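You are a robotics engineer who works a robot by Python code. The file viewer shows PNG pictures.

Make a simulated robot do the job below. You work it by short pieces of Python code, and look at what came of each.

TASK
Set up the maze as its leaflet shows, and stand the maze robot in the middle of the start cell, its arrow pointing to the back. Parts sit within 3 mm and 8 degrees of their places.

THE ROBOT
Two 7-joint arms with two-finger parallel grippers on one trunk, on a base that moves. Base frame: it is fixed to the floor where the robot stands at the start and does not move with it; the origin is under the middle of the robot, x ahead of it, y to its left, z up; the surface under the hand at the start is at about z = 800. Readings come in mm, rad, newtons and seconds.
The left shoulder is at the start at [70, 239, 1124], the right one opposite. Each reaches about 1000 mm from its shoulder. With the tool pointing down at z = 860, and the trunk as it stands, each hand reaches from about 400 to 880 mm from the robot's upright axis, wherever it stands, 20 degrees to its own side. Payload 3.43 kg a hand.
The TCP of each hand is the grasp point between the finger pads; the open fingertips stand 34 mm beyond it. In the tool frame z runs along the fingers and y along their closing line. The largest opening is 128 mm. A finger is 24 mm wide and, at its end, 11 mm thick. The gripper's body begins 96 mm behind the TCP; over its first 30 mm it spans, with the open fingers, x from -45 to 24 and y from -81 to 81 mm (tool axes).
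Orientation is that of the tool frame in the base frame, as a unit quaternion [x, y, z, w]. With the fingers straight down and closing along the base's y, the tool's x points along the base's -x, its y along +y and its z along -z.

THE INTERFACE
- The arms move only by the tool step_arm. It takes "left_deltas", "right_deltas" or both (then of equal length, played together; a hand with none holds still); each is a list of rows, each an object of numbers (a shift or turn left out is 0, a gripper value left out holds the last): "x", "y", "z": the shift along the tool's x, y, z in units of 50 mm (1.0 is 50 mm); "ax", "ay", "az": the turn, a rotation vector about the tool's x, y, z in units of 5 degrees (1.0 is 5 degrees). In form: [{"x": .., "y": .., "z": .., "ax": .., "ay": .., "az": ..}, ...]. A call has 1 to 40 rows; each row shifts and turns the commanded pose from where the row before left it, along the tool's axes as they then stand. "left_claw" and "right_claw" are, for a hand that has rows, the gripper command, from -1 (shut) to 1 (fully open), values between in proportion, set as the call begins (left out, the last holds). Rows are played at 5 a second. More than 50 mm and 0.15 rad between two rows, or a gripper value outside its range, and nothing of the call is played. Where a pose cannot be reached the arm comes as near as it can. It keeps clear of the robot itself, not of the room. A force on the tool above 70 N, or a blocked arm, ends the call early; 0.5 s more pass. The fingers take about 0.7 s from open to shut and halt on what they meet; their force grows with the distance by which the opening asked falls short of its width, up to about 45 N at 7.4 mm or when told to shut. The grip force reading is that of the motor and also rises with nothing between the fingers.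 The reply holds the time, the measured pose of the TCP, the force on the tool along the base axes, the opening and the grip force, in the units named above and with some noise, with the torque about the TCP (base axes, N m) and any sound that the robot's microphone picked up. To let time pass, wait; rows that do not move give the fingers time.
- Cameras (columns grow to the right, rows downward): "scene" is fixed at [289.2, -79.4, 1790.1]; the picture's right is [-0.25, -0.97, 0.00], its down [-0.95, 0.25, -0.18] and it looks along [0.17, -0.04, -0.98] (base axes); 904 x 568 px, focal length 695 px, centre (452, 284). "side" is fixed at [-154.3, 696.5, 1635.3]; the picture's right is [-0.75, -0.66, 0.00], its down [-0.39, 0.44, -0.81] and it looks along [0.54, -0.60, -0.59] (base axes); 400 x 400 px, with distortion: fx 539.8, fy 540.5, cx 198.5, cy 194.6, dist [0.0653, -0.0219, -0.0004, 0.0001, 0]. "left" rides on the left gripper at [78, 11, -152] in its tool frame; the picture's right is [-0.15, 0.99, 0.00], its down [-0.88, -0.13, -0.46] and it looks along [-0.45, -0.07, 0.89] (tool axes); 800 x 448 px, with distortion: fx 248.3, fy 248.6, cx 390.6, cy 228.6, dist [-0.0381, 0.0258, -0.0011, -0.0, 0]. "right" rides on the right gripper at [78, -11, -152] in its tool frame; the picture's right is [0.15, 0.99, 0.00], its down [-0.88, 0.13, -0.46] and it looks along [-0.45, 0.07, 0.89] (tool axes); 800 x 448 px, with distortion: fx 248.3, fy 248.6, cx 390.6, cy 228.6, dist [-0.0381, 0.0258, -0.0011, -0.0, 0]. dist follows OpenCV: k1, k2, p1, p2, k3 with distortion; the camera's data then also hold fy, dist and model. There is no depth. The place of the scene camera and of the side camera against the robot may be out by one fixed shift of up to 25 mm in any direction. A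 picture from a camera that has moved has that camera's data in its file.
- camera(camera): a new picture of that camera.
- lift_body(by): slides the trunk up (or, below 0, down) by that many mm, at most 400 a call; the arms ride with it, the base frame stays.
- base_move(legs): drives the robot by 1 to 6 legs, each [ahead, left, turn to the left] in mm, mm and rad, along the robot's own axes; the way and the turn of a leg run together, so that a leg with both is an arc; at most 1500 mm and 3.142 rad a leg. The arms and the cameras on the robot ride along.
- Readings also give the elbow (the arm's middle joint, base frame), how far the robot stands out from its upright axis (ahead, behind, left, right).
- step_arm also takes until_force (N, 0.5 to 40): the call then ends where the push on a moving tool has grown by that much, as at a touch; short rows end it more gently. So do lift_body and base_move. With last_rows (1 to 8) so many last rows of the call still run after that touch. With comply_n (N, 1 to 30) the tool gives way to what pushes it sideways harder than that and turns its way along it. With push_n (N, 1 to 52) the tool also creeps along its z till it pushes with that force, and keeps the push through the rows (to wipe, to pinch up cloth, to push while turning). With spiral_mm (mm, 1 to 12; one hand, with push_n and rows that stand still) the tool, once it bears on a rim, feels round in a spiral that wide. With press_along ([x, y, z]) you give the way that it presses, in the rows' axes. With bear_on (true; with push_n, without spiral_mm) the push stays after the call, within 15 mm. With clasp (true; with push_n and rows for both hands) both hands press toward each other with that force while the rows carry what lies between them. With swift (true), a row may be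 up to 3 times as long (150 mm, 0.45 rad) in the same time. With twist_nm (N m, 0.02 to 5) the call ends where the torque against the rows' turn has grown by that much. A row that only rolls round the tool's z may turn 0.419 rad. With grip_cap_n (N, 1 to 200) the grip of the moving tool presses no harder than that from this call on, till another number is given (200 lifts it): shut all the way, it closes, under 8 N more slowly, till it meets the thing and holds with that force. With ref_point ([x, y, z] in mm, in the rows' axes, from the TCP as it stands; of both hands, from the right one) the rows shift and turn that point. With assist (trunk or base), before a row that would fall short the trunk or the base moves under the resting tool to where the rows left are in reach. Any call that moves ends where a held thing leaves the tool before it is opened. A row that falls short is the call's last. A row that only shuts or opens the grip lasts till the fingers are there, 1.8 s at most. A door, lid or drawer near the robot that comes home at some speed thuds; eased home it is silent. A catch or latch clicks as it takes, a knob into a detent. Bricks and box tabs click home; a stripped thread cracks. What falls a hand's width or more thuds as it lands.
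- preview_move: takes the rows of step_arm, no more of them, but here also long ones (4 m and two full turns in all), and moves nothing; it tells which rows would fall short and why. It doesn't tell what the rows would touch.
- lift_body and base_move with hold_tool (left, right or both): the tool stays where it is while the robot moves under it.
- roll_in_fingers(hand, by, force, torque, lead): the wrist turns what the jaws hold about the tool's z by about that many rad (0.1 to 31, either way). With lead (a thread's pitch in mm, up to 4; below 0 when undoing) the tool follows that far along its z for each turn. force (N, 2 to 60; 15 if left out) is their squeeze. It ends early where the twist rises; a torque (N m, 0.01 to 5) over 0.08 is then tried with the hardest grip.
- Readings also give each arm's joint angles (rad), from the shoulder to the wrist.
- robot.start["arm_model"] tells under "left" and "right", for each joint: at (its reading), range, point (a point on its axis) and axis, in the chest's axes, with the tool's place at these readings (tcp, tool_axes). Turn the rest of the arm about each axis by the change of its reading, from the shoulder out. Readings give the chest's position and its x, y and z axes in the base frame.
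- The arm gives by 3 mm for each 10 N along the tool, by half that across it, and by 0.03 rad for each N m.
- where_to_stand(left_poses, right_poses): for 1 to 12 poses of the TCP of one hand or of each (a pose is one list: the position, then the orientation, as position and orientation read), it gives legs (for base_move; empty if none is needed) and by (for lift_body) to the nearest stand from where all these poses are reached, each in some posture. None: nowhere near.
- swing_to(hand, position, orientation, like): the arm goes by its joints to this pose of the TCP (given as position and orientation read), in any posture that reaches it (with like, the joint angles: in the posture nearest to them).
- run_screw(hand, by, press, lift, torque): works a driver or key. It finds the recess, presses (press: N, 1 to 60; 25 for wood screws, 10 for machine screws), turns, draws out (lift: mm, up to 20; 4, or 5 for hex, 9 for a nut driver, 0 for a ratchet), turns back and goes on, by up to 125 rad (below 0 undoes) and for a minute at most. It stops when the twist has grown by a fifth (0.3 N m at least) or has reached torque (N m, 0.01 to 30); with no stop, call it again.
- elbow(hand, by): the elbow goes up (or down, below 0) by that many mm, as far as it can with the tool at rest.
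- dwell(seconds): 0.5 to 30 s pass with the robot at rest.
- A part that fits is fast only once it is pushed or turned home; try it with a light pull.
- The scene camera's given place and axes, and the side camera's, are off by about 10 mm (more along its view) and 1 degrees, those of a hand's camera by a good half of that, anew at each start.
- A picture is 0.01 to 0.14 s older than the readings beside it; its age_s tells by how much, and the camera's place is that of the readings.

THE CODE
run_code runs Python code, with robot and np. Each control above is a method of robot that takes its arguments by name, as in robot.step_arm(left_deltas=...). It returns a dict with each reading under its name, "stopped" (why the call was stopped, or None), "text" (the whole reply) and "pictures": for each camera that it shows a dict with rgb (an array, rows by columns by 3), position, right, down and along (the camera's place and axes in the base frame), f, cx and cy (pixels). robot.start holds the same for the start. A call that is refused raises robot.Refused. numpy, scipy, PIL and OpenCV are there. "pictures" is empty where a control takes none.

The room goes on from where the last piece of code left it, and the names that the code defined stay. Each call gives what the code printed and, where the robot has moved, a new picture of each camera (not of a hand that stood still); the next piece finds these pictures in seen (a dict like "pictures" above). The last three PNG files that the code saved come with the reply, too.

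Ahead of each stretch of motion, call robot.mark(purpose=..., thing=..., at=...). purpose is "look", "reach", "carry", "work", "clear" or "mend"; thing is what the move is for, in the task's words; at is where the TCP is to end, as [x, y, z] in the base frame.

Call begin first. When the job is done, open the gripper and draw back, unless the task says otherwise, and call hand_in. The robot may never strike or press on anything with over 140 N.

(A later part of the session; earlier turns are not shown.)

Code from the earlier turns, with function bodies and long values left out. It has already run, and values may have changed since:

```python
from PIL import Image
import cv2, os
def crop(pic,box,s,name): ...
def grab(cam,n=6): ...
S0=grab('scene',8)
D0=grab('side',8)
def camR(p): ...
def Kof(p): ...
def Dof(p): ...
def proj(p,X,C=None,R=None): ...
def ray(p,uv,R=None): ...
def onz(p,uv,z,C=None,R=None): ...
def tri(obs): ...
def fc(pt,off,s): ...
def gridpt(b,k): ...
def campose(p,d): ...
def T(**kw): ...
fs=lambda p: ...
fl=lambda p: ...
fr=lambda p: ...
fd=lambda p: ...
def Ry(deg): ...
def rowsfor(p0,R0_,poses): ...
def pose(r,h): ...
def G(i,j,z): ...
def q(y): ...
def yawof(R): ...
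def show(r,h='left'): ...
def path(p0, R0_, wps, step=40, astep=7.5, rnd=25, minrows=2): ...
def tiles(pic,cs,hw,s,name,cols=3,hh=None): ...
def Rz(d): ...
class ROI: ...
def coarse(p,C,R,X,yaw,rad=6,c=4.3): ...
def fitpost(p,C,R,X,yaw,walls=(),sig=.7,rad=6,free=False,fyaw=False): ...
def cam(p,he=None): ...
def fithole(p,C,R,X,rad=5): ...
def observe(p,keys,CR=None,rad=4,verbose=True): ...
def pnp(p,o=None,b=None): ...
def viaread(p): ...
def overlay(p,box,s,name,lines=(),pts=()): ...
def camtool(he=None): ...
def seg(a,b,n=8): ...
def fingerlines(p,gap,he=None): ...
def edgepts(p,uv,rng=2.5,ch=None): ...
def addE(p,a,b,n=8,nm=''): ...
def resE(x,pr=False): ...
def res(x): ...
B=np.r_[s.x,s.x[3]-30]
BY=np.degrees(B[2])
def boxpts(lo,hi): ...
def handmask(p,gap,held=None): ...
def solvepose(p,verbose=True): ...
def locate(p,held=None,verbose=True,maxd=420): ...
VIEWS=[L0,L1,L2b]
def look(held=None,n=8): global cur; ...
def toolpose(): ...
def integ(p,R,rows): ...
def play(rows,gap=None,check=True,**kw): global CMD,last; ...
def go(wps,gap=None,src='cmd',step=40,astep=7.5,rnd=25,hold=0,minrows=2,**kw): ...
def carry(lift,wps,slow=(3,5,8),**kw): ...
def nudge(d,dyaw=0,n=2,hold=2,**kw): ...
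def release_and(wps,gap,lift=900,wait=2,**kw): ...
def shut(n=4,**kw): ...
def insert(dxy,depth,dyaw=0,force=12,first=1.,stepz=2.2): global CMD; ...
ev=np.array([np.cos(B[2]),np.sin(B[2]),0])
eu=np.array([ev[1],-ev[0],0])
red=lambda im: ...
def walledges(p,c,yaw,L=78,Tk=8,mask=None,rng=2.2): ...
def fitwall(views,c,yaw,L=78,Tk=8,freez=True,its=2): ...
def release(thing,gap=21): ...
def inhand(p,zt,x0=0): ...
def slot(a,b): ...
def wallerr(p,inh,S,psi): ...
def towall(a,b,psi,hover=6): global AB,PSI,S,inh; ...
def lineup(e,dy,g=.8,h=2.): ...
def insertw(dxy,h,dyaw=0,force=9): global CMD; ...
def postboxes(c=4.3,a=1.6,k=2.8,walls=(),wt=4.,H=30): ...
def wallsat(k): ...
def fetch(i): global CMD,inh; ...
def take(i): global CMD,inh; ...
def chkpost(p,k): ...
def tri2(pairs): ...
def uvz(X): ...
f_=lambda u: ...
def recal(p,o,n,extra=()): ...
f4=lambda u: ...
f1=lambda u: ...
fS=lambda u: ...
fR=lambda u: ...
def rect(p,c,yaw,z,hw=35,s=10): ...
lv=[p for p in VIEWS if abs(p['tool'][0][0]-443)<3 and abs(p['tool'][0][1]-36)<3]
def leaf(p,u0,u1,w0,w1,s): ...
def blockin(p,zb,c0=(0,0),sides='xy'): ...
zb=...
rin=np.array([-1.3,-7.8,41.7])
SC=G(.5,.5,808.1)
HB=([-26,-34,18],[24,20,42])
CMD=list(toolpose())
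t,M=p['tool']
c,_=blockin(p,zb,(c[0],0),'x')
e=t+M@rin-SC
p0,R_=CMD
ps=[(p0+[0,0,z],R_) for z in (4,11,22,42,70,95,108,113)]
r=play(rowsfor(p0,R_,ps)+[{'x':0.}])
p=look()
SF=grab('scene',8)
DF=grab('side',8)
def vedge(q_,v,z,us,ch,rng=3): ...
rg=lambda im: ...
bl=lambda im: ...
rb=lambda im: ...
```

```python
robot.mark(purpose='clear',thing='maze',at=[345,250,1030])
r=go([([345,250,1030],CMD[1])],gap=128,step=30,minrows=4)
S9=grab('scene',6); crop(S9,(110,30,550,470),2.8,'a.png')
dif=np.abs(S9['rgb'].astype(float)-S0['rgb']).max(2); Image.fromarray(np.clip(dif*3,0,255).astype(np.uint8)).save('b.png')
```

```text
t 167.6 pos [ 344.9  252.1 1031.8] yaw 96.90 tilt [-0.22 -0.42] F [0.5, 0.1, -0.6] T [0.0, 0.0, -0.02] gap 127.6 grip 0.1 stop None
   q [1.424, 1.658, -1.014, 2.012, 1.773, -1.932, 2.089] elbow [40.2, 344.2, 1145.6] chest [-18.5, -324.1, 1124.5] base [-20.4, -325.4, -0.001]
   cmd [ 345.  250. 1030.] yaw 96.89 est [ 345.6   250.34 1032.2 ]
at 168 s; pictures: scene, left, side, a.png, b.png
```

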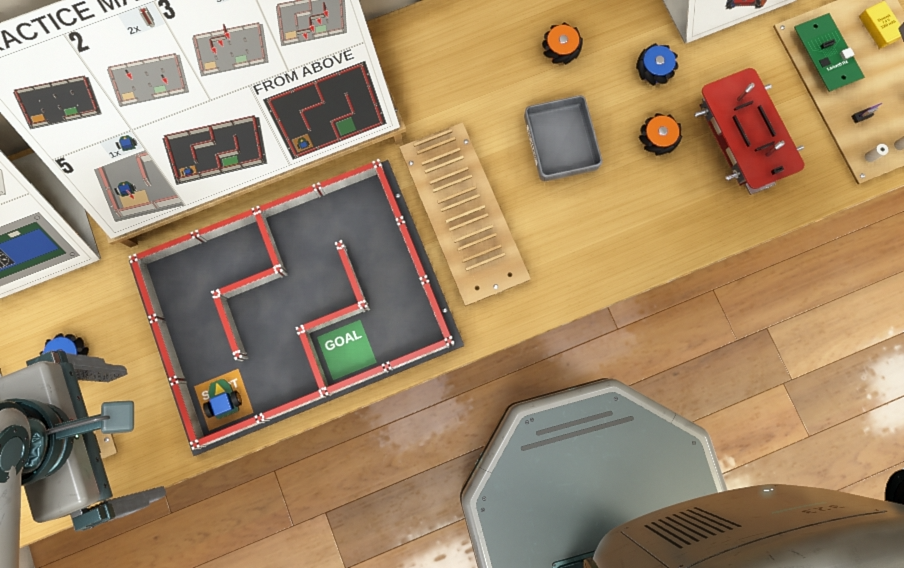

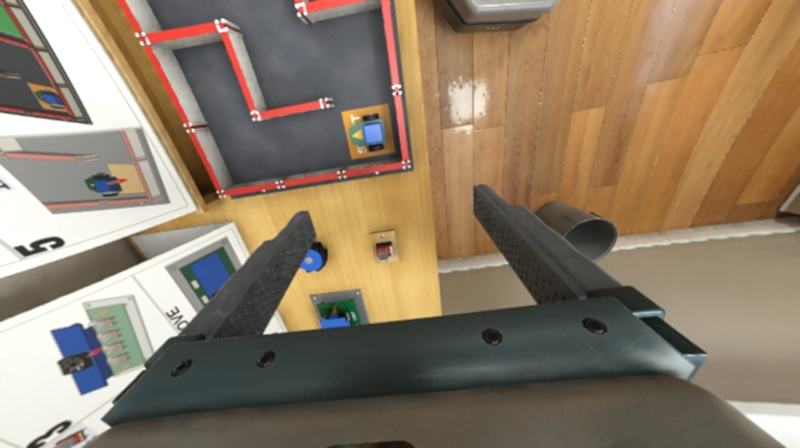

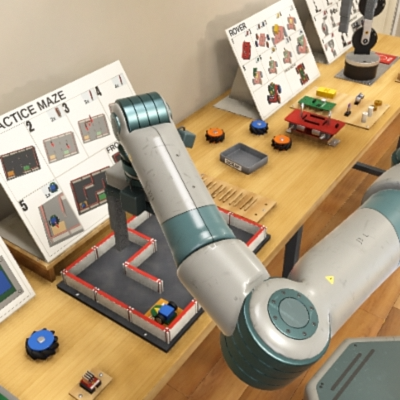

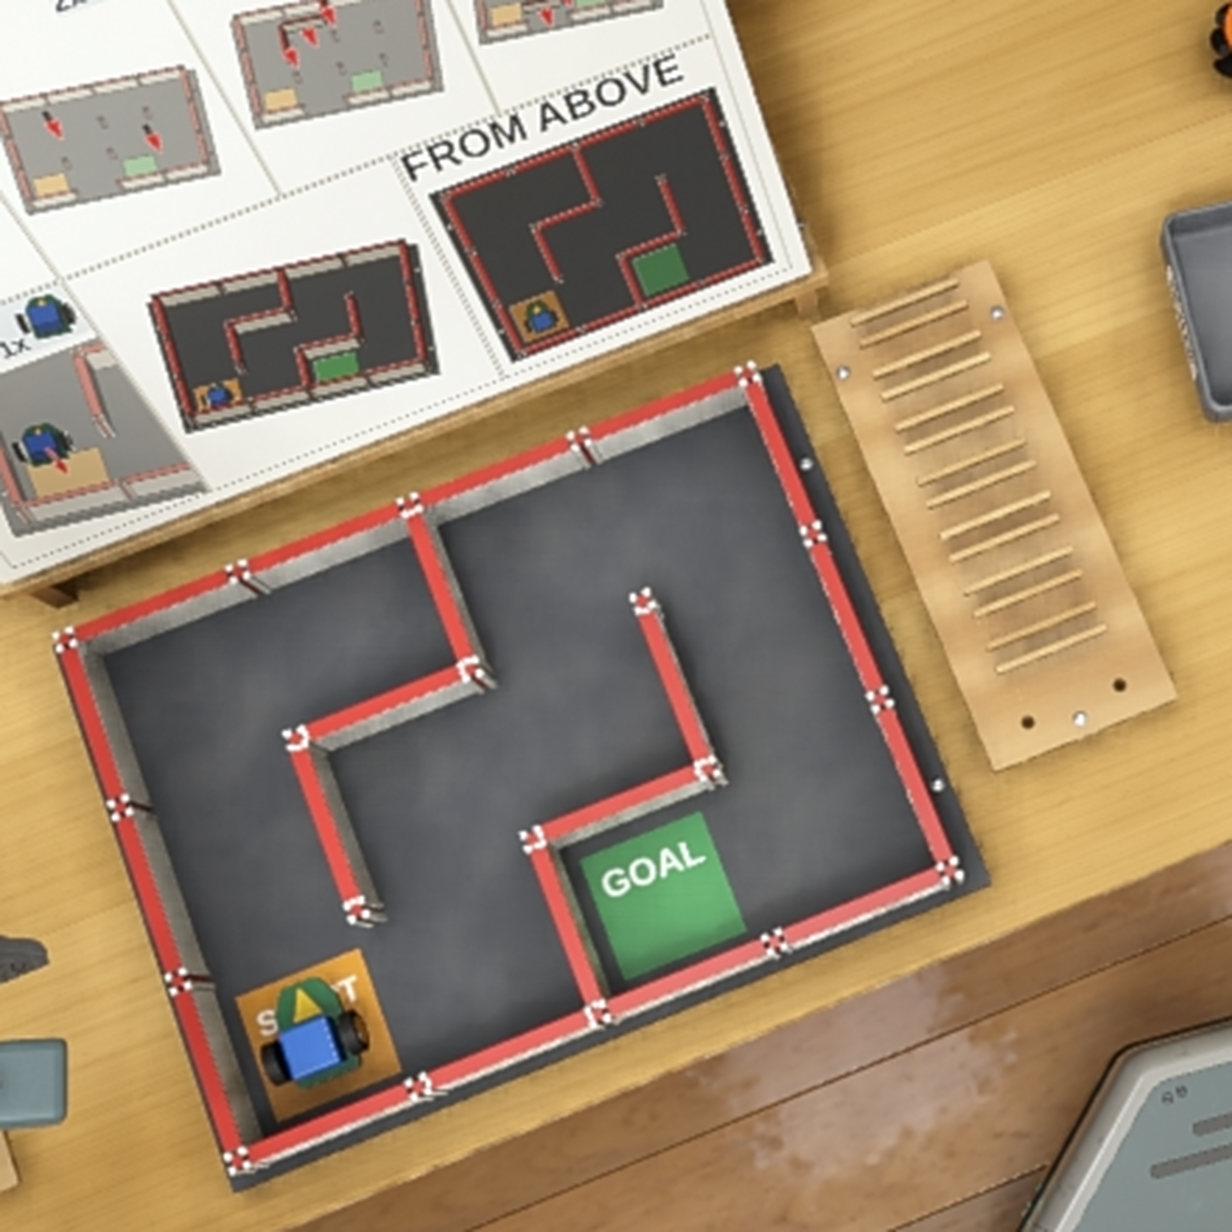

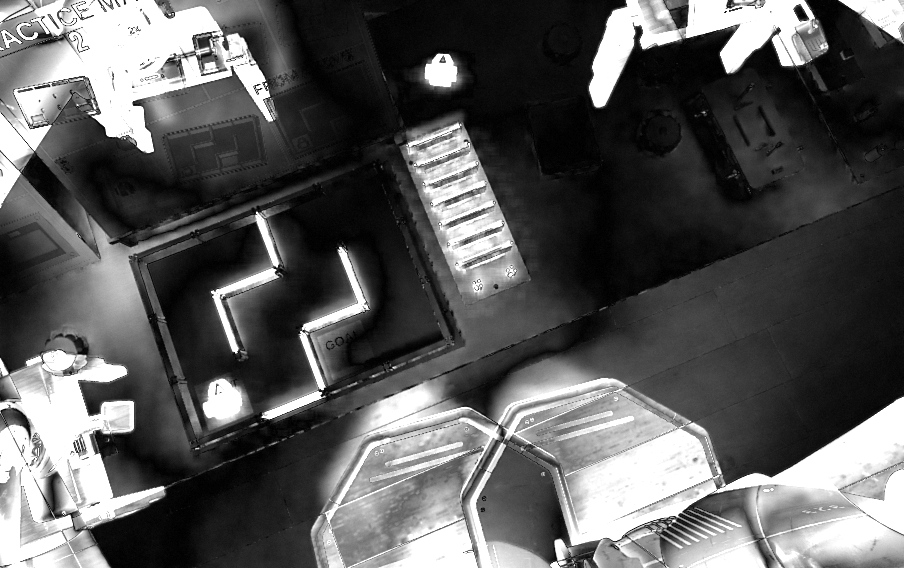

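Request:
hand_in()

```text
Handed in.
```

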